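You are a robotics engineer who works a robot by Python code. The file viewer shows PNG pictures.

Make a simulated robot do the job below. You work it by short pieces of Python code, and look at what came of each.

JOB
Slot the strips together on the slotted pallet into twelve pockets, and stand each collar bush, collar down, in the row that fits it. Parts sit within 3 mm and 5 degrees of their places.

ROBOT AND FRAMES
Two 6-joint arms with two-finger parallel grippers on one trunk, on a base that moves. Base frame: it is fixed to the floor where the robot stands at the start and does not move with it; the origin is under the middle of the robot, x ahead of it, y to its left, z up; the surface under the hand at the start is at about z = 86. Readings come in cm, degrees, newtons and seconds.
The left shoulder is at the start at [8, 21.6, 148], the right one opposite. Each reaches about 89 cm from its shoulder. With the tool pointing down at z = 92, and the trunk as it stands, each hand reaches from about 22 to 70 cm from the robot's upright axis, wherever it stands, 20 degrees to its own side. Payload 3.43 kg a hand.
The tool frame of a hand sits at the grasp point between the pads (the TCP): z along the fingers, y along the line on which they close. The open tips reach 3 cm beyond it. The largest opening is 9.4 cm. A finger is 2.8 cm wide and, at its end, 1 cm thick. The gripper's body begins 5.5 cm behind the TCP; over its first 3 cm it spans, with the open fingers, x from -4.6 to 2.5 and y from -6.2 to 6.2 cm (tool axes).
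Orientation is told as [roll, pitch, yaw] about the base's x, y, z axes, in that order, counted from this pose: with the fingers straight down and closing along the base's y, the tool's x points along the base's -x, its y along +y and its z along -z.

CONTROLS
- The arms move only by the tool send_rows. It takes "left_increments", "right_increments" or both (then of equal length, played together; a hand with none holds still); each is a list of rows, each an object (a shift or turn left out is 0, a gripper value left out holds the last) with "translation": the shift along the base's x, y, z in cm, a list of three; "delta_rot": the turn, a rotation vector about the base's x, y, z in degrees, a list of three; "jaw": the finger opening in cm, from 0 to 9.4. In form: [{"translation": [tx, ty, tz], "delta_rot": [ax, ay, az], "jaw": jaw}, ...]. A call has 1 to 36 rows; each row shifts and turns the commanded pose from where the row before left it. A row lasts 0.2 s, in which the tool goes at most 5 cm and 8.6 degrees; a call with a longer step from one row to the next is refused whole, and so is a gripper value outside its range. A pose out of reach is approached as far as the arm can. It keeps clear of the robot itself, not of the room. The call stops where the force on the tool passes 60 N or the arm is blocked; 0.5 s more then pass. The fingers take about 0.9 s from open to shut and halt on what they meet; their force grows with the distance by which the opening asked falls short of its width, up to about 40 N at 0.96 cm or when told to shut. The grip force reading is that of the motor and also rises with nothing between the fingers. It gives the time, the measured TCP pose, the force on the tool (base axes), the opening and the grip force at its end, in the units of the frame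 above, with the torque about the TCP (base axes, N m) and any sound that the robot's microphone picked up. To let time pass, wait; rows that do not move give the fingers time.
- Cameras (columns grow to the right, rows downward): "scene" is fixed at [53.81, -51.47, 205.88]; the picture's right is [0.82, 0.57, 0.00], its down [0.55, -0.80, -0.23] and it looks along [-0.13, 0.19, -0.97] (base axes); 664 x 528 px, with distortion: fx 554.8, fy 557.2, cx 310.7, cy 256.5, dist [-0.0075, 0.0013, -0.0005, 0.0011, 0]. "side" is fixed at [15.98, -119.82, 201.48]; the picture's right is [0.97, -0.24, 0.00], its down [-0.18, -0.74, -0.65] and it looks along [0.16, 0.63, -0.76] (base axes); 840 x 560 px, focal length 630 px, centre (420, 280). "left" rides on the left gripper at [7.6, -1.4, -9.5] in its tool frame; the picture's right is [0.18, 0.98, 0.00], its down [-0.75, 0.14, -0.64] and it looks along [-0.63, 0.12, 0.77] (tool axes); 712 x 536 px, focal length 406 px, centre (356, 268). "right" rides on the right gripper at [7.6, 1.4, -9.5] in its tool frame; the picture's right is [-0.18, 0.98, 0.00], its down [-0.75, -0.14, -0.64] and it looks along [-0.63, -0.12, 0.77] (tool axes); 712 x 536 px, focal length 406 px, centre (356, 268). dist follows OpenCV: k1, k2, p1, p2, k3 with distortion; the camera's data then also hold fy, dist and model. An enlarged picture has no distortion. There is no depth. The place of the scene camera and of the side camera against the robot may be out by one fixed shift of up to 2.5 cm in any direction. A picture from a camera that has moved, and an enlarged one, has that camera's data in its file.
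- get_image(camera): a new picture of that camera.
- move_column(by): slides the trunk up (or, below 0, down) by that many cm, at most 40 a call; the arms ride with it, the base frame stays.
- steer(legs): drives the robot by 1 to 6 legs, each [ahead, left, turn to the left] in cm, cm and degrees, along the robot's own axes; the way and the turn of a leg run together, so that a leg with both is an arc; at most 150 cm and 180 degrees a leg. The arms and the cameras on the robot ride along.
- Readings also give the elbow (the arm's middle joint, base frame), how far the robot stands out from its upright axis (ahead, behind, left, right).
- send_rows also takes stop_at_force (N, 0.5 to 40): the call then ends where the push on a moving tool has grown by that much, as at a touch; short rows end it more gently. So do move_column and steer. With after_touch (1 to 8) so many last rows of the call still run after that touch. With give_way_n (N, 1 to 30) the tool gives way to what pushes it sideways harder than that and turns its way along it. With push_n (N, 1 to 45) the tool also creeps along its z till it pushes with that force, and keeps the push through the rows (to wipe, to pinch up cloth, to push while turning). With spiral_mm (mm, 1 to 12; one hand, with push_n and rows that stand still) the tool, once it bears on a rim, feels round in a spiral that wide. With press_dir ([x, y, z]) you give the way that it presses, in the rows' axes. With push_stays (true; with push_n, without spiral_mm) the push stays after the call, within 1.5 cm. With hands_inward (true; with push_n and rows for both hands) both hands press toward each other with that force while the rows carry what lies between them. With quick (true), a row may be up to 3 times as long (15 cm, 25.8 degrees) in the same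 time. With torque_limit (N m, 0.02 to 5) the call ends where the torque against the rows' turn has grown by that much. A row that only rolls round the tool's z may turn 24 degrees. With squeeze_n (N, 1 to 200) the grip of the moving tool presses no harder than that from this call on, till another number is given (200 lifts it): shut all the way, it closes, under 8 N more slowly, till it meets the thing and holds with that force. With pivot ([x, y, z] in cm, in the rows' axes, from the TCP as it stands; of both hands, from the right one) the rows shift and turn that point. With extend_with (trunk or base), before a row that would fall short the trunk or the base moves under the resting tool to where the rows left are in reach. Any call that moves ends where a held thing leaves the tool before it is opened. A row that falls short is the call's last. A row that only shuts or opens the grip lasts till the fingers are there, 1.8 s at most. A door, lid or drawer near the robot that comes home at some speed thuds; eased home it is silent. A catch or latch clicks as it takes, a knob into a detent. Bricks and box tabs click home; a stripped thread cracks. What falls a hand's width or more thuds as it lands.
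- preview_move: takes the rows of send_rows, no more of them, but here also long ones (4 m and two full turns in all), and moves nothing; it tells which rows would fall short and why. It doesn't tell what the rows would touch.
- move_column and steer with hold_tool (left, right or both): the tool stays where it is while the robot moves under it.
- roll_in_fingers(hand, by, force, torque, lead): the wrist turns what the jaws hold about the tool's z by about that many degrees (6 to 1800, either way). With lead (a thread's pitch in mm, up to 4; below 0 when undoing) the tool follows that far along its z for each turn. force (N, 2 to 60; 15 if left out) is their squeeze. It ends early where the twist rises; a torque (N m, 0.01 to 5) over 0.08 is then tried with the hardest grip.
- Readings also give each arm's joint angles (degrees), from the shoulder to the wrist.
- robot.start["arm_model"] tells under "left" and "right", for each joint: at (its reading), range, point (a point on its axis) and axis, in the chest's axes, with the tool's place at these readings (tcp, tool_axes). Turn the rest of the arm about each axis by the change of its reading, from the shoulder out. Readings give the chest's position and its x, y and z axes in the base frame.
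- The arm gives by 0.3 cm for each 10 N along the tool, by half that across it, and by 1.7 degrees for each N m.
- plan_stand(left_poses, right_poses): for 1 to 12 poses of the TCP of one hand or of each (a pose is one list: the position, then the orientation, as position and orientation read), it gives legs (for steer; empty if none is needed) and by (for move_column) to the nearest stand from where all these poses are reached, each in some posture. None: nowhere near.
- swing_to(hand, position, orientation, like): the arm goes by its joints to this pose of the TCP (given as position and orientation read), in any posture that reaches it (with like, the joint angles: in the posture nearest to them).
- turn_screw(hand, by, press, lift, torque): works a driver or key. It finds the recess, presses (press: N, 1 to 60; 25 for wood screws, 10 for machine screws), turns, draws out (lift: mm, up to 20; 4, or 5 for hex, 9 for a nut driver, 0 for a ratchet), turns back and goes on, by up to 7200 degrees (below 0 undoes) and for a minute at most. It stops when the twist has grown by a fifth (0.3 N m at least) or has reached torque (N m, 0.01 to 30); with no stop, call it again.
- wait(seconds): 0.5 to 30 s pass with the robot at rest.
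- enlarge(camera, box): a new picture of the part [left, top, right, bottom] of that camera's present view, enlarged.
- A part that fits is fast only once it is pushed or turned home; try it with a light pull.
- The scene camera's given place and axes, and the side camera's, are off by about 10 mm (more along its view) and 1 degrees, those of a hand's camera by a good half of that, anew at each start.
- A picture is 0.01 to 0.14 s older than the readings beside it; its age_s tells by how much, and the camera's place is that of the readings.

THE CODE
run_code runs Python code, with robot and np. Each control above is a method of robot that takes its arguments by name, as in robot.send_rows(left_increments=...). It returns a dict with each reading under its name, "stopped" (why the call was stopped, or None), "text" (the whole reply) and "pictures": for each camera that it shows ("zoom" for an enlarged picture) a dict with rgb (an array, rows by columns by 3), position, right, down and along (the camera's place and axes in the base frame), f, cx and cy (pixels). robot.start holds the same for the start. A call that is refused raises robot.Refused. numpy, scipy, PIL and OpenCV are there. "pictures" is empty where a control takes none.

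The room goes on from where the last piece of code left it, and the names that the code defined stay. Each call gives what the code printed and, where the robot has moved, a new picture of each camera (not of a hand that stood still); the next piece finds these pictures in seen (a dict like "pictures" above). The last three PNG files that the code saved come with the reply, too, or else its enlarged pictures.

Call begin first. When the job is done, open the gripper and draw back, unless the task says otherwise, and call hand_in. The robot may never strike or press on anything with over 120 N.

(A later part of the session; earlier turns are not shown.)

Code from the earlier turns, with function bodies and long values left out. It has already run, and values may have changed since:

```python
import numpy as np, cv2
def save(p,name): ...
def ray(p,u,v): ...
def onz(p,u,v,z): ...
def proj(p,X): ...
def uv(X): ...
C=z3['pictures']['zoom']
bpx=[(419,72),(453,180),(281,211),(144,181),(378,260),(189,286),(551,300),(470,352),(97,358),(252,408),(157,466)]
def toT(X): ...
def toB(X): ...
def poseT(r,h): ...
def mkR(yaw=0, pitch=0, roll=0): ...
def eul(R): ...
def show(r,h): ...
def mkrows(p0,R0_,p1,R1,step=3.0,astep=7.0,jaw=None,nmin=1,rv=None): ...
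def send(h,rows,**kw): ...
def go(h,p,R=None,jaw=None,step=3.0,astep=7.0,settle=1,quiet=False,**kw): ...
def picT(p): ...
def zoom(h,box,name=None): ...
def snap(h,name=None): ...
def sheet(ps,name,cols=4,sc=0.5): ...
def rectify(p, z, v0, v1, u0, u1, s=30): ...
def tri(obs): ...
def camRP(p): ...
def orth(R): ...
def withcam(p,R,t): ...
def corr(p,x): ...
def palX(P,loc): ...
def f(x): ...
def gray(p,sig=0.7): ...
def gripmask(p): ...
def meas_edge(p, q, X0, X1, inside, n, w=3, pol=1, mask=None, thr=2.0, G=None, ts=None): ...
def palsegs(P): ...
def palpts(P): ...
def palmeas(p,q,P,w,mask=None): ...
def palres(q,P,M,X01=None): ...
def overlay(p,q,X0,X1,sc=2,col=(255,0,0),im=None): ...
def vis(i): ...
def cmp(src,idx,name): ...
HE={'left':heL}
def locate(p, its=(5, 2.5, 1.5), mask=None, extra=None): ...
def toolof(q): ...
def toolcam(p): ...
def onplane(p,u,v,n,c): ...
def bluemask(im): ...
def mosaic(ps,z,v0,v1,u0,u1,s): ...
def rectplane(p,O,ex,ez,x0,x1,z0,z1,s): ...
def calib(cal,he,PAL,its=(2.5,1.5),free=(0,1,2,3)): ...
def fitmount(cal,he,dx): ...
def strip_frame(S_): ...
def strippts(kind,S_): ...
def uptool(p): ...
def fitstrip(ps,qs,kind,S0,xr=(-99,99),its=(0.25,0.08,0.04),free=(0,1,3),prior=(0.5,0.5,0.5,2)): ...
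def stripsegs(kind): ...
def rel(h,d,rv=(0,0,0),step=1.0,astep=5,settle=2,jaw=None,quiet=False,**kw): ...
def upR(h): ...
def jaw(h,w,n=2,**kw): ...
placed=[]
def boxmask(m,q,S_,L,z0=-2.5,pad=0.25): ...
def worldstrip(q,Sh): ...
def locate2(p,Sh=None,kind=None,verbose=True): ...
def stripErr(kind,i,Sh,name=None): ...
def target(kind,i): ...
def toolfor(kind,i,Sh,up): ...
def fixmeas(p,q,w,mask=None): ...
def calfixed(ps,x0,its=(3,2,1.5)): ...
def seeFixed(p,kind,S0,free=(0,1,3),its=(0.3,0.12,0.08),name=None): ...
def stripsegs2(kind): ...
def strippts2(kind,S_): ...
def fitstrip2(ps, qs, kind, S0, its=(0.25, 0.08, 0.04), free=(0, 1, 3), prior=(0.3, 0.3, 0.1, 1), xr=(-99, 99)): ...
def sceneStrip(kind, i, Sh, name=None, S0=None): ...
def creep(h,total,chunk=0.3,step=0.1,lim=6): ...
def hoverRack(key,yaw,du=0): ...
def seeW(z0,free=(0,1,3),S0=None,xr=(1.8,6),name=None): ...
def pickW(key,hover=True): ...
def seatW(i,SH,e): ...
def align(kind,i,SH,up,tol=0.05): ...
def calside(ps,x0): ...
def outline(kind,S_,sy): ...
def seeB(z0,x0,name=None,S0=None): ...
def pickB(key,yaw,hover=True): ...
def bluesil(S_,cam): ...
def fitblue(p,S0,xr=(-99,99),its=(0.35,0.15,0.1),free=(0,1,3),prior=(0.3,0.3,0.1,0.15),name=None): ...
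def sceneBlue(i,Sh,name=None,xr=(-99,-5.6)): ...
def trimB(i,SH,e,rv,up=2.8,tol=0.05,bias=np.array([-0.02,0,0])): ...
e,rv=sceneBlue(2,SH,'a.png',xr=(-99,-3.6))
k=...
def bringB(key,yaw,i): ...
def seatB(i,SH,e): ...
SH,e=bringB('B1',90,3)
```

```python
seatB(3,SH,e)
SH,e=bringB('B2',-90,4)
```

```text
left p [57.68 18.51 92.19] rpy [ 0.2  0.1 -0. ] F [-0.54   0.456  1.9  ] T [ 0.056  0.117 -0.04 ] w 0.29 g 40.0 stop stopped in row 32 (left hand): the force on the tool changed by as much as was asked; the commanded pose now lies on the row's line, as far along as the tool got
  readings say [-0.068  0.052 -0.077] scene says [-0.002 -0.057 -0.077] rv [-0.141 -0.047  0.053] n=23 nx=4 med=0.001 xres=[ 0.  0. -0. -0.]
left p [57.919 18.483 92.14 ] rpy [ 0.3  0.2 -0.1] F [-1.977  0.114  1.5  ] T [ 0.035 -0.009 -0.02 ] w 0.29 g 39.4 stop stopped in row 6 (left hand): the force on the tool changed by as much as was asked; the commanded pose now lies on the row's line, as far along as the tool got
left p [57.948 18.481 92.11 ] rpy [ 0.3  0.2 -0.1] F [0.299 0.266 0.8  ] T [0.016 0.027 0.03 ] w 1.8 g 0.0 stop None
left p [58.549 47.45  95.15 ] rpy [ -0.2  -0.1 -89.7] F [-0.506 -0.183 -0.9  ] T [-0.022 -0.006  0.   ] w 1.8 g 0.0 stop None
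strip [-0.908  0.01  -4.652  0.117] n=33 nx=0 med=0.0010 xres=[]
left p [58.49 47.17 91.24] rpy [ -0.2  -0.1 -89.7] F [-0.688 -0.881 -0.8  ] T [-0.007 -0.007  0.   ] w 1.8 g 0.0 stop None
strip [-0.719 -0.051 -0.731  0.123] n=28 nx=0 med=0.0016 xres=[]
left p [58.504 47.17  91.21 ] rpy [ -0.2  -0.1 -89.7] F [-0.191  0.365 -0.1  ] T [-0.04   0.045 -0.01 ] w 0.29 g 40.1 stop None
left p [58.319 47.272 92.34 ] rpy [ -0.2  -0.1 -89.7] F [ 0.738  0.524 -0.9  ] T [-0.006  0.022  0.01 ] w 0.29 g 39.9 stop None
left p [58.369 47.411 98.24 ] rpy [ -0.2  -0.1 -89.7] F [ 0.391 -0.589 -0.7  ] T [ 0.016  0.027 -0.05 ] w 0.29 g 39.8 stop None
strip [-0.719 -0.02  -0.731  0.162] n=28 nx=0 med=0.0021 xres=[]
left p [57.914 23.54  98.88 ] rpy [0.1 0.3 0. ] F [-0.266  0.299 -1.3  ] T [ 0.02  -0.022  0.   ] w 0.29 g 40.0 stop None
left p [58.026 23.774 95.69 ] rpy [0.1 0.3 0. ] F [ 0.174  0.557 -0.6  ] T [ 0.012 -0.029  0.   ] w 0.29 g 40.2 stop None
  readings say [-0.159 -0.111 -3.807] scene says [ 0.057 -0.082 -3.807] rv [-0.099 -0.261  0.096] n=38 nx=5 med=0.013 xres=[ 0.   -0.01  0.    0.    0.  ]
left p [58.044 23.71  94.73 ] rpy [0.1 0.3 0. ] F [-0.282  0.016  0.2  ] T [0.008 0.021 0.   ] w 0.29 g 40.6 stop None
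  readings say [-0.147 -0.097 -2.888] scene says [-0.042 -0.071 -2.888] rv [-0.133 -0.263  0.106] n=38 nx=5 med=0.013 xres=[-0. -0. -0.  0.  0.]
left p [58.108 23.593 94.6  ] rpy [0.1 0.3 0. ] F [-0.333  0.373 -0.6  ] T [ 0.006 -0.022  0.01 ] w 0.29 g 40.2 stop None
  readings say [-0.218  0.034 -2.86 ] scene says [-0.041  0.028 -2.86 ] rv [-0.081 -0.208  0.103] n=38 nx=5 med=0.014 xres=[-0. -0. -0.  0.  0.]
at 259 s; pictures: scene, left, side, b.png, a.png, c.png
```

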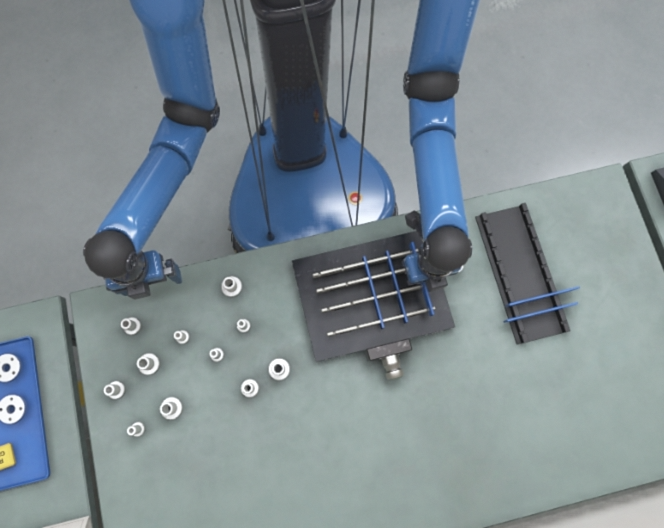

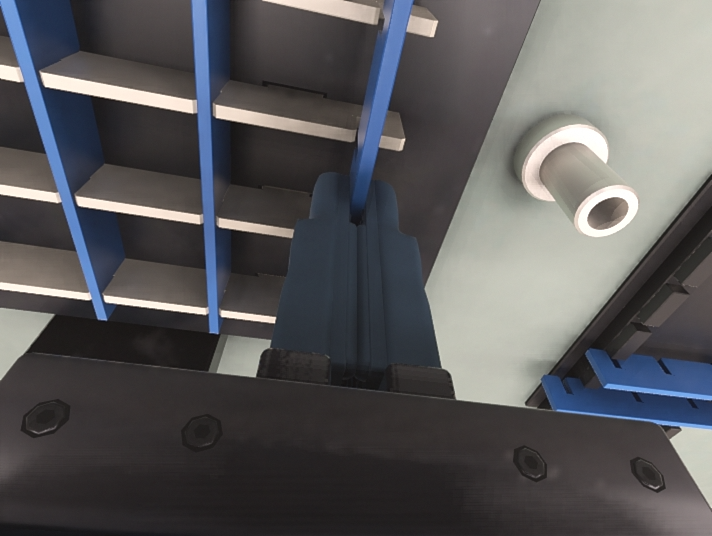

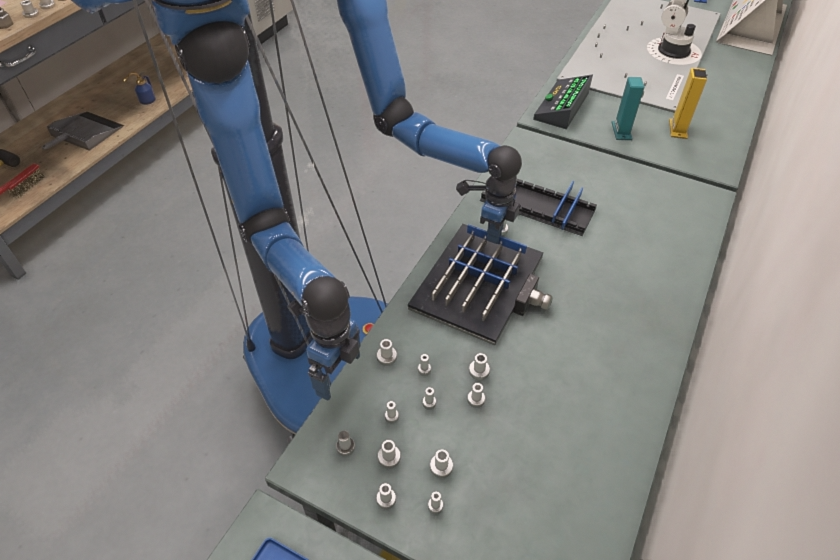

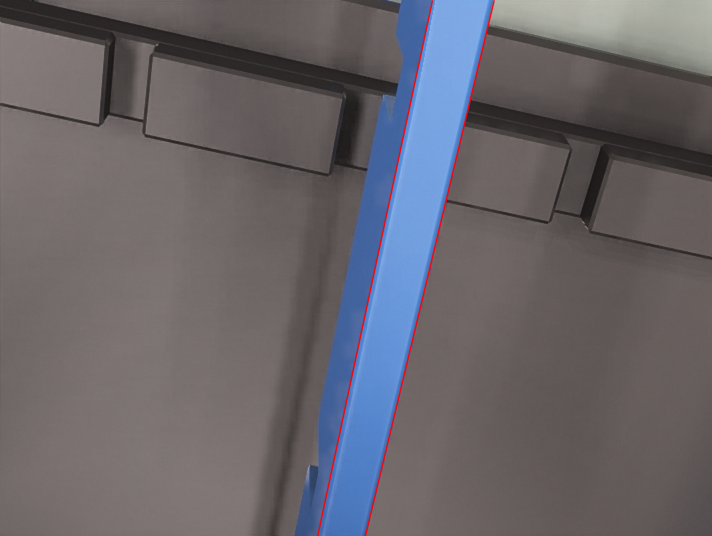

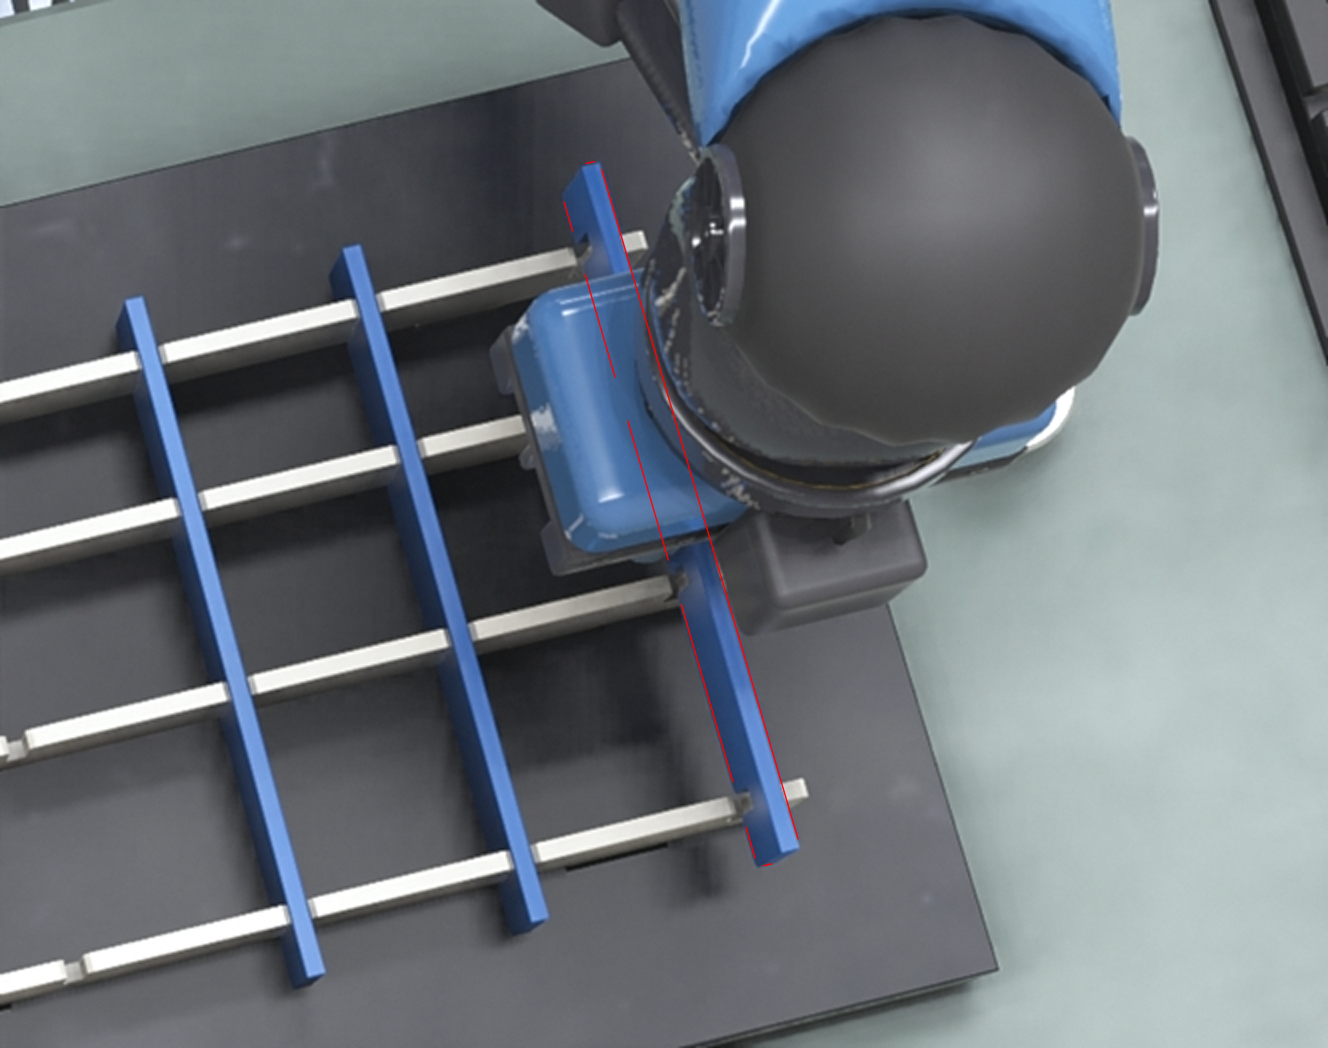

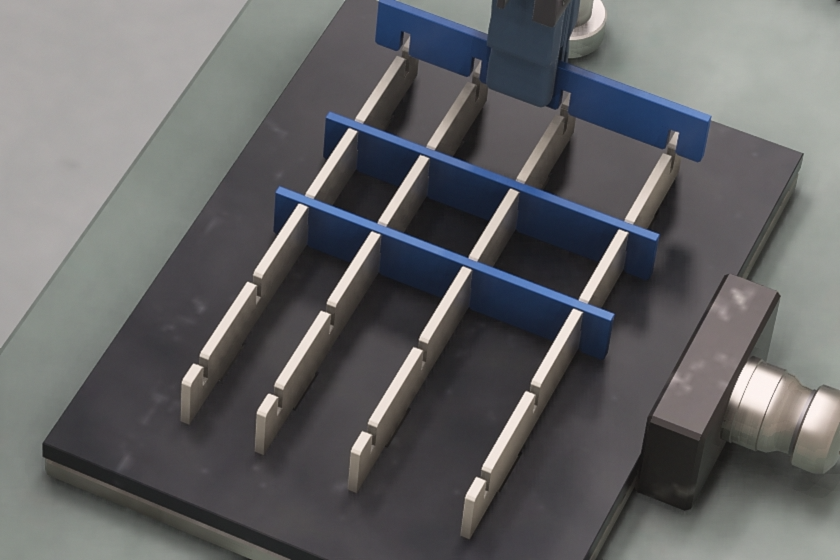

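```python
seatB(4,SH,e)
SH,e=bringB('B3',90,1)
```

```text
left p [58.043 23.575 92.06 ] rpy [ 0.2  0.1 -0. ] F [ 0.058 -0.216  0.3  ] T [ 0.03  -0.094  0.03 ] w 0.29 g 40.2 stop stopped in row 31 (left hand): the force on the tool changed by as much as was asked; the commanded pose now lies on the row's line, as far along as the tool got
  readings say [-0.16   0.075 -0.222] scene says [-0.03   0.066 -0.222] rv [-0.152 -0.068  0.076] n=24 nx=5 med=0.003 xres=[ 0.  0. -0. -0. -0.]
left p [58.042 23.561 92.04 ] rpy [0.1 0.  0.2] F [-1.339  1.352  0.4  ] T [ 0.007 -0.007  0.02 ] w 0.29 g 39.9 stop stopped in row 6 (left hand): the force on the tool changed by as much as was asked; the commanded pose now lies on the row's line, as far along as the tool got
left p [58.077 23.552 92.02 ] rpy [0.1 0.  0.2] F [ 0.083  0.208 -1.   ] T [-0.029 -0.012 -0.03 ] w 1.8 g 0.1 stop None
left p [67.783 47.293 95.06 ] rpy [ 0.1  0.1 90.1] F [0.573 0.109 0.3  ] T [-0.007 -0.007 -0.01 ] w 1.8 g 0.0 stop None
strip [-0.654 -0.08  -4.595  0.288] n=33 nx=0 med=0.0020 xres=[]
left p [67.813 47.2   91.25 ] rpy [ 0.1  0.1 90.1] F [ 0.523  0.466 -0.2  ] T [0.022 0.006 0.   ] w 1.8 g 0.0 stop None
strip [-0.863  0.002 -0.866  0.301] n=27 nx=0 med=0.0018 xres=[]
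left p [67.827 47.199 91.21 ] rpy [ 0.1  0.1 90.1] F [-0.472 -0.823 -0.1  ] T [0.007 0.007 0.   ] w 0.32 g 39.6 stop None
left p [67.723 47.12  92.53 ] rpy [ 0.1  0.1 90.1] F [0.44  0.258 0.6  ] T [-0.028  0.002  0.02 ] w 0.32 g 39.6 stop None
left p [67.627 47.182 98.68 ] rpy [ 0.1  0.1 90.1] F [ 0.333 -0.373 -0.3  ] T [-0.014  0.001  0.01 ] w 0.32 g 40.2 stop None
strip [-0.863 -0.067 -0.866  0.331] n=26 nx=0 med=0.0110 xres=[]
left p [57.929  8.701 98.54 ] rpy [-0.  -0.2  0. ] F [-0.058  0.216 -0.3  ] T [ 0.021 -0.008  0.03 ] w 0.32 g 39.8 stop None
left p [57.914  8.553 95.69 ] rpy [ 0.1 -0.1  0.1] F [0.016 0.282 0.   ] T [ 0.027 -0.016  0.01 ] w 0.32 g 39.9 stop None
  readings say [-0.084  0.133 -3.795] scene says [-0.155  0.026 -3.795] rv [-0.059  0.147 -0.057] n=38 nx=5 med=0.012 xres=[ 0.01 -0.   -0.   -0.   -0.  ]
left p [57.701  8.551 94.64 ] rpy [ 0.1 -0.1  0.1] F [-0.474  0.381 -0.4  ] T [-0.007 -0.007  0.03 ] w 0.32 g 39.7 stop None
  readings say [ 0.108  0.061 -2.711] scene says [-0.013  0.003 -2.711] rv [-0.045  0.122 -0.057] n=38 nx=5 med=0.012 xres=[ 0.01 -0.   -0.   -0.   -0.  ]
at 287 s; pictures: scene, left, side, b.png, a.png, c.png
```

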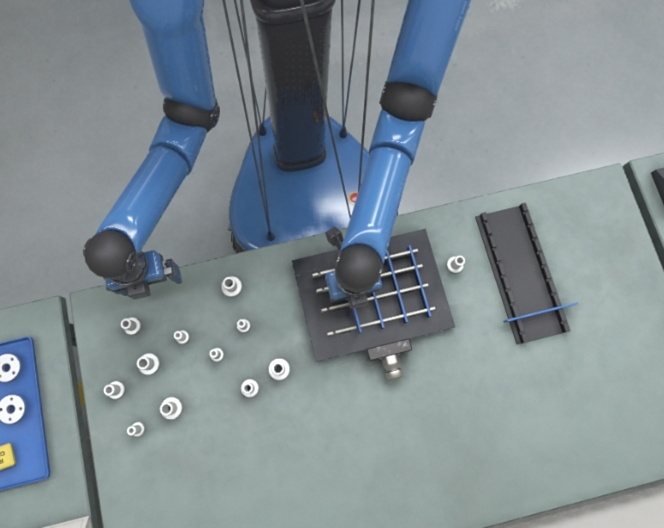

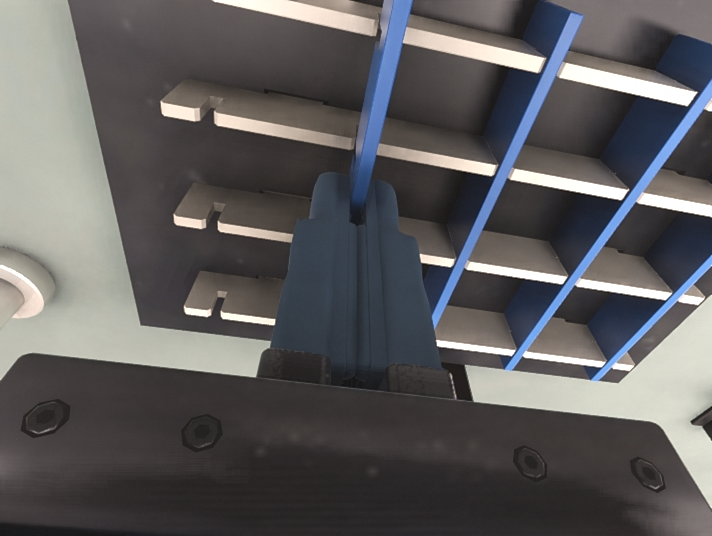

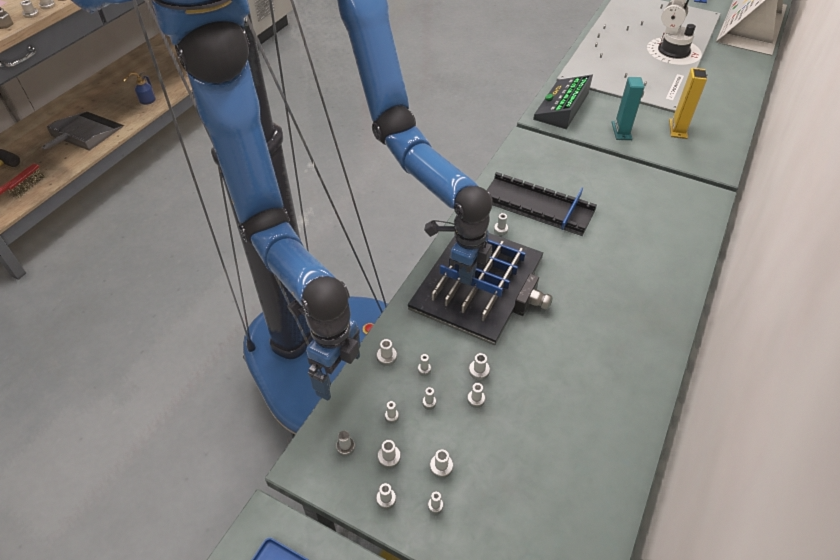

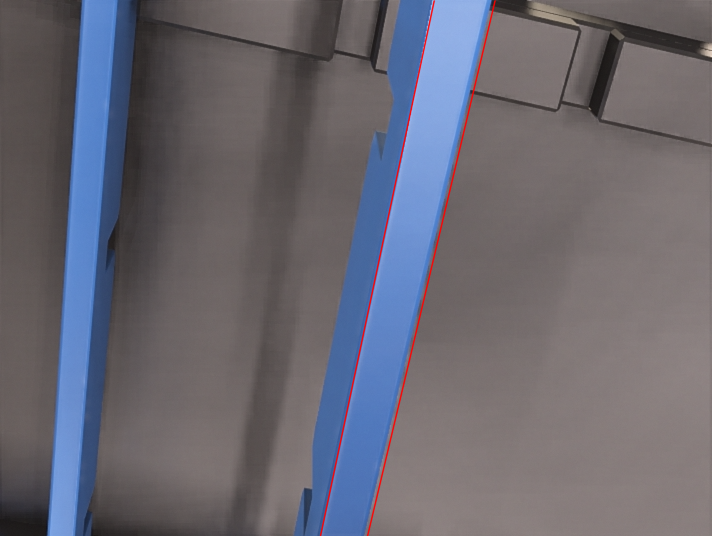

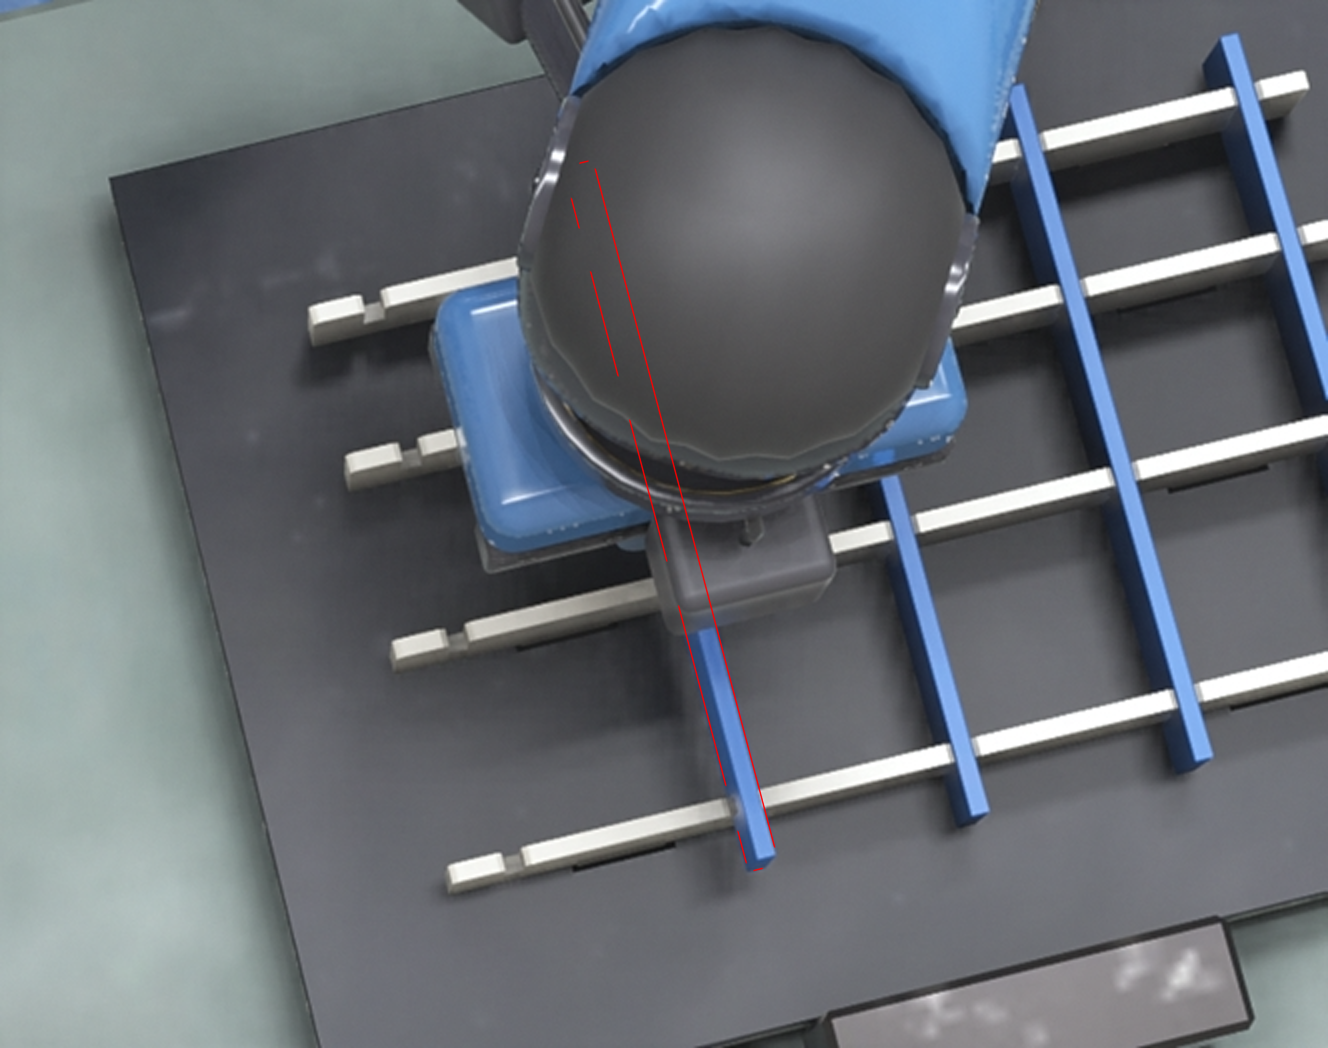

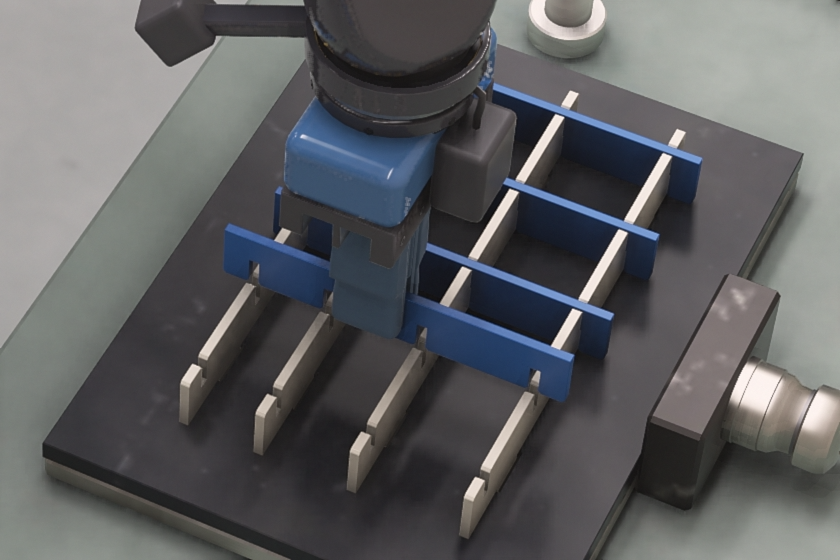

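```python
seatB(1,SH,e)
SH,e=bringB('B4',-90,0)
```

```text
left p [57.703  8.714 92.15 ] rpy [0.1 0.  0.1] F [-0.432 -0.117  2.   ] T [ 0.006  0.099 -0.03 ] w 0.32 g 40.0 stop stopped in row 32 (left hand): the force on the tool changed by as much as was asked; the commanded pose now lies on the row's line, as far along as the tool got
  readings say [ 0.126 -0.015 -0.201] scene says [ 0.133 -0.023 -0.201] rv [-0.074  0.07  -0.049] n=27 nx=5 med=0.003 xres=[ 0.    0.    0.01 -0.03 -0.07]
left p [57.8    8.545 92.07 ] rpy [0.1 0.2 0.1] F [-0.035  1.844 -0.3  ] T [-0.027  0.016  0.01 ] w 0.32 g 40.4 stop stopped in row 7 (left hand): the force on the tool changed by as much as was asked; the commanded pose now lies on the row's line, as far along as the tool got
left p [57.935  8.559 92.05 ] rpy [0.1 0.2 0.1] F [-0.482  0.24   0.4  ] T [ 0.035 -0.009  0.   ] w 1.78 g 0.1 stop None
left p [71.027 47.425 94.94 ] rpy [ -0.   -0.3 -89.9] F [ 0.482 -0.24   0.5  ] T [-0.016 -0.027  0.   ] w 1.78 g 0.0 stop None
strip [-0.866  0.105 -4.404  0.254] n=32 nx=0 med=0.0018 xres=[]
left p [70.836 47.429 91.54 ] rpy [ -0.   -0.3 -89.9] F [ 0.365  0.191 -0.4  ] T [ 0.035 -0.009  0.02 ] w 1.78 g 0.2 stop None
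strip [-0.865 -0.042 -1.089  0.258] n=28 nx=0 med=0.0014 xres=[]
left p [70.78  47.446 91.5  ] rpy [ -0.   -0.3 -89.9] F [1.511 0.409 0.9  ] T [ 0.012 -0.029 -0.02 ] w 0.3 g 39.9 stop None
left p [70.956 47.549 92.72 ] rpy [ -0.   -0.3 -89.9] F [ 0.083  0.208 -0.4  ] T [-0.022 -0.02  -0.01 ] w 0.3 g 40.2 stop None
left p [70.779 47.418 98.62 ] rpy [ -0.1  -0.3 -89.9] F [ 0.988 -0.057  0.   ] T [ 0.02  -0.022  0.   ] w 0.3 g 40.2 stop None
strip [-0.865 -0.024 -1.089  0.088] n=28 nx=0 med=0.0032 xres=[]
left p [57.877  3.618 98.68 ] rpy [0.2 0.3 0.2] F [ 0.058 -0.216  0.2  ] T [-0.014  0.001  0.   ] w 0.3 g 39.8 stop None
left p [57.952  3.685 96.06 ] rpy [0.2 0.3 0. ] F [0.432 0.117 0.9  ] T [-0.021  0.008  0.02 ] w 0.3 g 39.5 stop None
  readings say [-0.022 -0.049 -3.923] scene says [-0.038 -0.111 -3.923] rv [-0.197 -0.279  0.081] n=38 nx=5 med=0.015 xres=[ 0.01 -0.   -0.   -0.   -0.  ]
left p [57.869  3.477 94.88 ] rpy [0.2 0.3 0. ] F [ 0.183 -0.506  0.3  ] T [ 0.014 -0.001 -0.01 ] w 0.3 g 40.3 stop None
  readings say [ 0.03   0.16  -2.759] scene says [ 0.057  0.095 -2.759] rv [-0.239 -0.277  0.034] n=38 nx=5 med=0.013 xres=[ 0. -0. -0. -0.  0.]
left p [57.826  3.6   94.9  ] rpy [0.2 0.3 0. ] F [-0.805 -0.449 -0.9  ] T [-0.037 -0.019 -0.01 ] w 0.3 g 39.2 stop None
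  readings say [ 0.009  0.075 -2.728] scene says [ 0.013 -0.002 -2.728] rv [-0.2   -0.274  0.07 ] n=38 nx=5 med=0.014 xres=[ 0. -0. -0. -0.  0.]
at 317 s; pictures: scene, left, side, b.png, a.png, c.png
```

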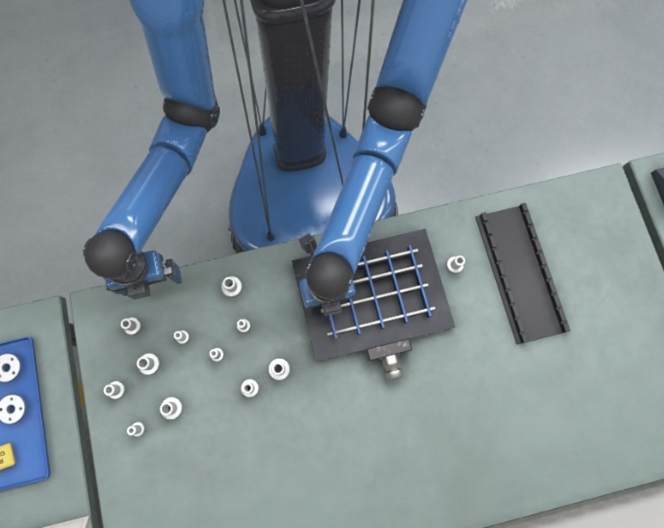

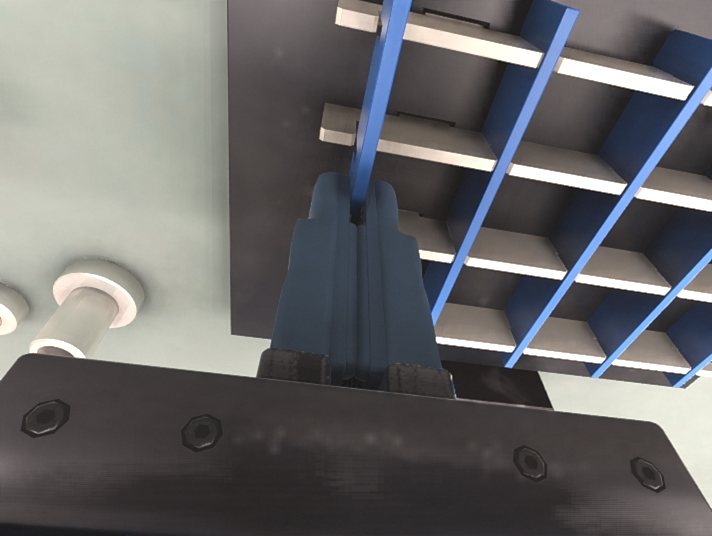

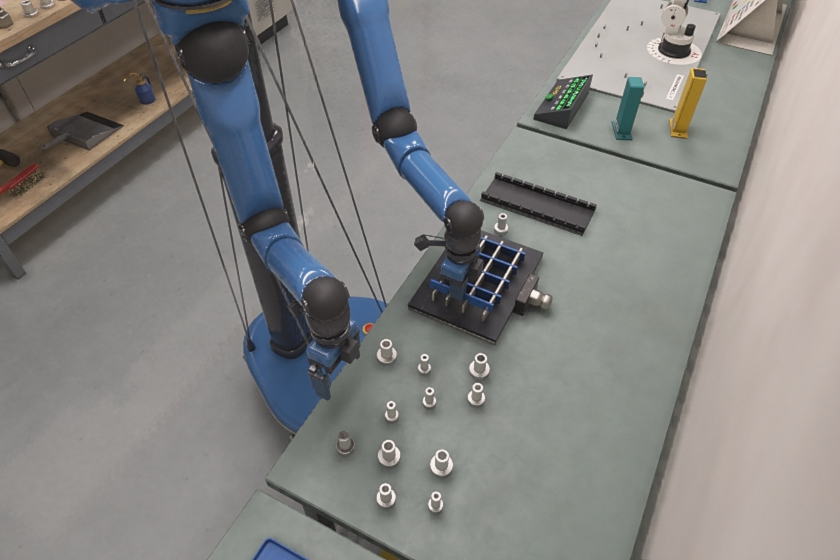

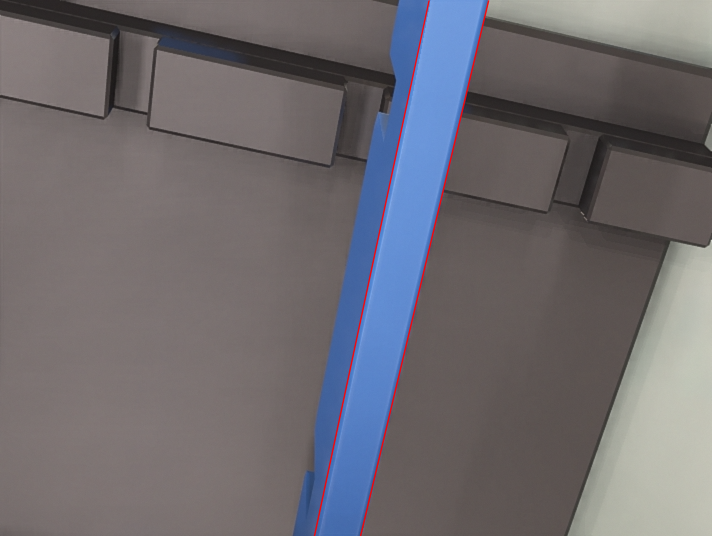

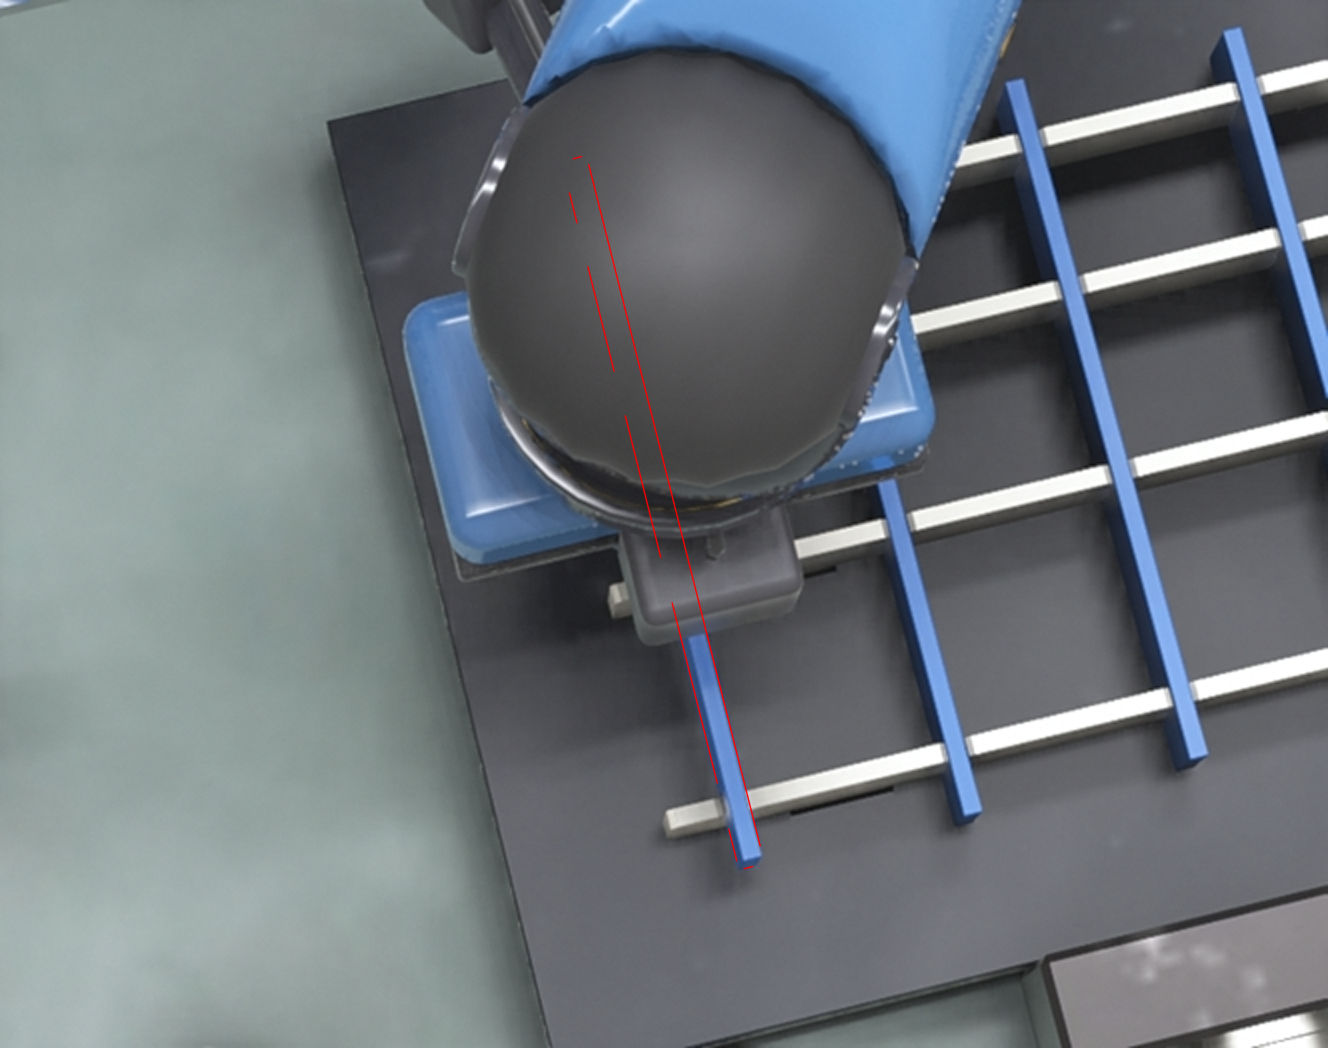

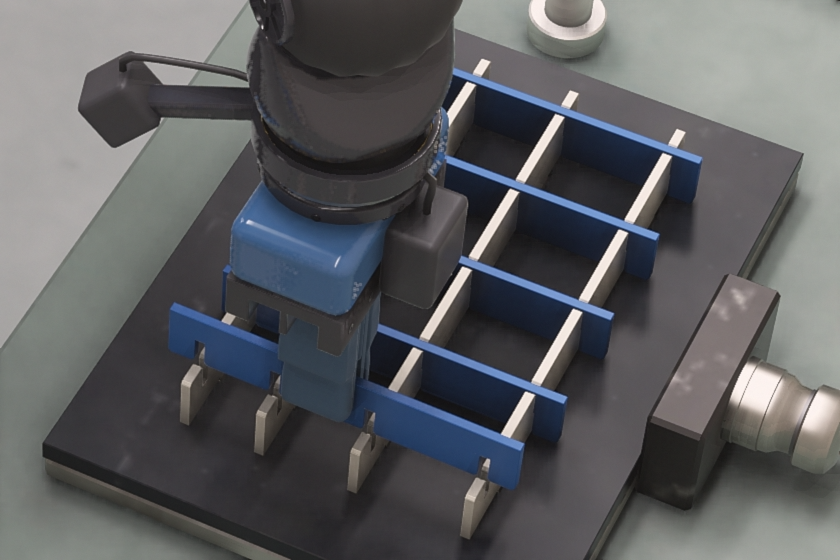

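```python
seatB(0,SH,e)
r=go('left',[52,13.6,98],mkR(0),settle=3); g1=snap('left','a.png')
r=go('left',[53,33,98],mkR(0),jaw=6,settle=3); bv1=snap('left')
zz=zoom('side',[415,225,535,325],'b.png')
zs=zoom('scene',[298,232,448,350],'c.png')
```

```text
left p [57.882  3.582 92.26 ] rpy [ 0.2 -0.3  0.1] F [-0.2    0.224  0.2  ] T [-0.006  0.022  0.   ] w 0.3 g 40.3 stop stopped in row 31 (left hand): the force on the tool changed by as much as was asked; the commanded pose now lies on the row's line, as far along as the tool got
  readings say [-0.074  0.071 -0.106] scene says [ 0.016 -0.025 -0.106] rv [-0.205  0.319 -0.026] n=38 nx=5 med=0.009 xres=[ 0.03  0.03 -0.   -0.03 -0.03]
left p [57.883  3.597 92.26 ] rpy [-0.  -0.2  0.1] F [-1.079 -0.292  0.8  ] T [0.05  0.004 0.02 ] w 0.3 g 40.5 stop stopped in row 6 (left hand): the force on the tool changed by as much as was asked; the commanded pose now lies on the row's line, as far along as the tool got
left p [58.059  3.579 92.21 ] rpy [-0.1 -0.2  0.1] F [-0.797 -0.308  0.3  ] T [-0.001 -0.014 -0.02 ] w 1.82 g 0.0 stop None
left p [51.971 13.584 97.84 ] rpy [-0.2  0.2  0.1] F [-0.141  0.008  0.2  ] T [ 0.006 -0.022  0.03 ] w 1.82 g 0.1 stop None
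left p [52.882 32.825 97.92 ] rpy [0.4 0.  0.1] F [ 0.191 -0.365  0.1  ] T [0.044 0.026 0.04 ] w 6.04 g 0.0 stop None
at 331 s; pictures: scene, left, side, a.png, b.png, c.png
```

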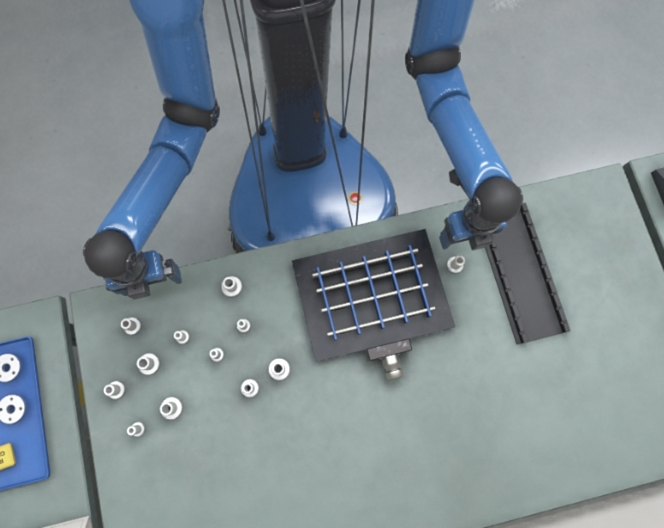

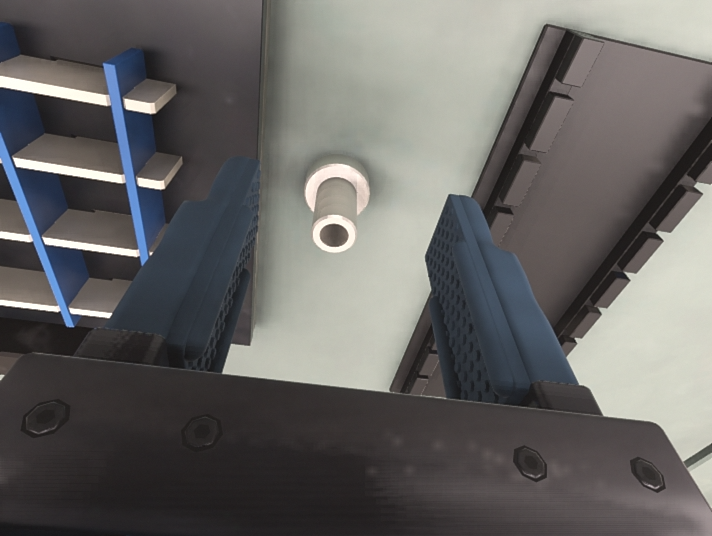

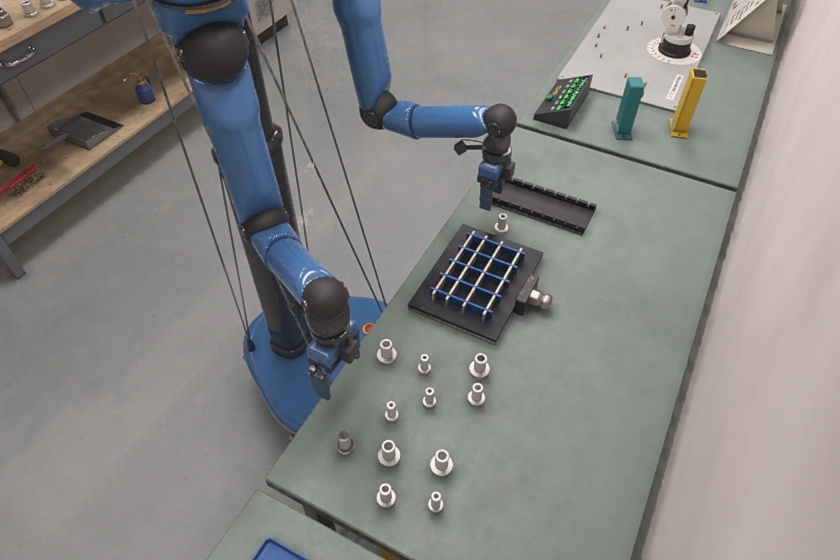

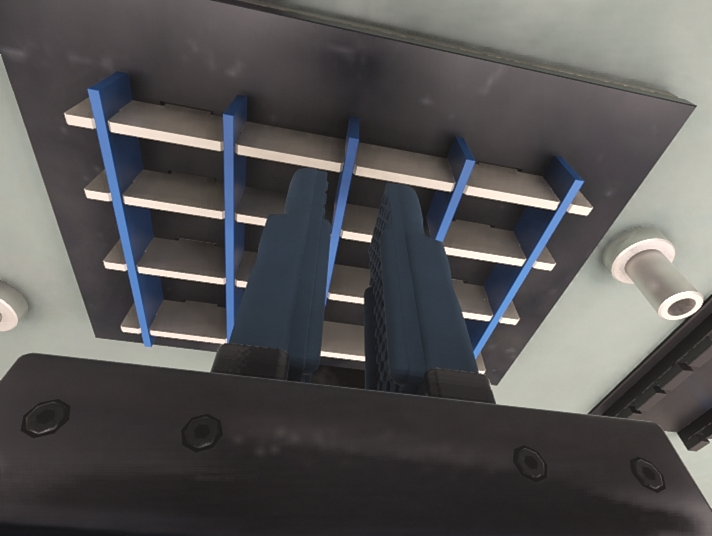

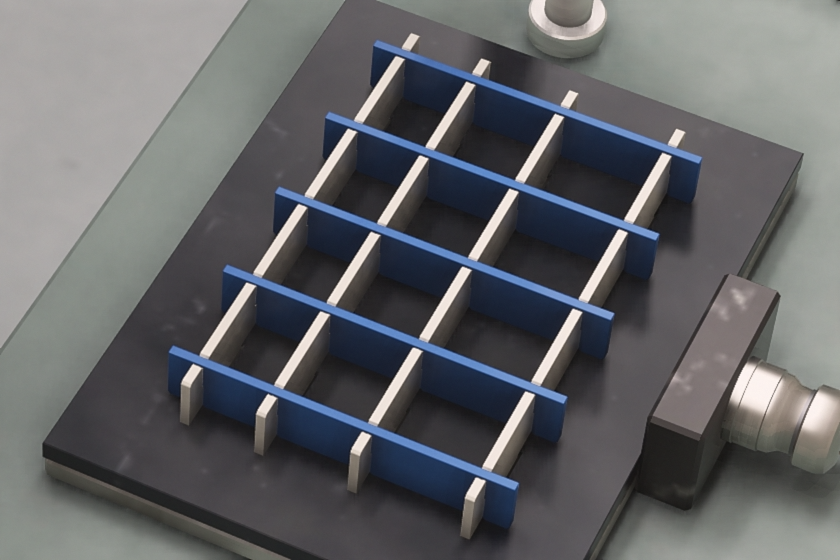

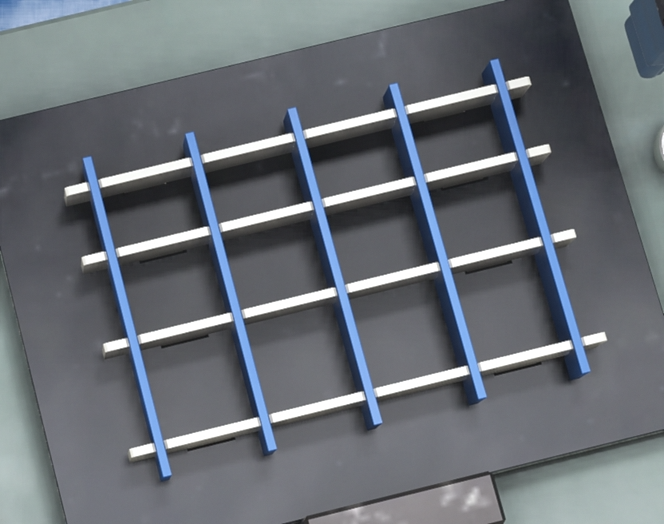

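```python
q1=corr(bv1,HE['left']); q2=corr(g1,HE['left'])
print(tri([(q1,334.5,233.5),(q2,680.5,305.5)]))
bz=zoom('left',[270,140,410,270],'a.png')
sc1=zoom('scene',[95,300,235,445]); sc2=zoom('scene',[165,265,305,405]); sd=zoom('side',[320,325,510,525],'c.png')
sheet([sc1,sc2],'b.png',2,1)
# table height from the collar's foot
Cz=picT(C); Cz['cam']='scene'; qc=corr(Cz,HE['scene'])
print([onz(qc,u+.5,v+.5,87.6)[:2] for u,v in bpx])
```

```text
(array([56.689, 32.813, 91.448]), [array([ 0.033, -0.167]), array([-0.039,  0.145])])
[array([ 50.186, -15.095]), array([ 58.967, -14.228]), array([ 58.264, -27.403]), array([ 53.626, -37.159]), array([ 63.556, -20.946]), array([ 62.185, -35.118]), array([69.435, -8.909]), array([ 71.749, -15.589]), array([ 65.806, -42.635]), array([ 71.987, -32.056]), array([ 74.427, -39.529])]
at 331 s; pictures: a.png, c.png, b.png
```

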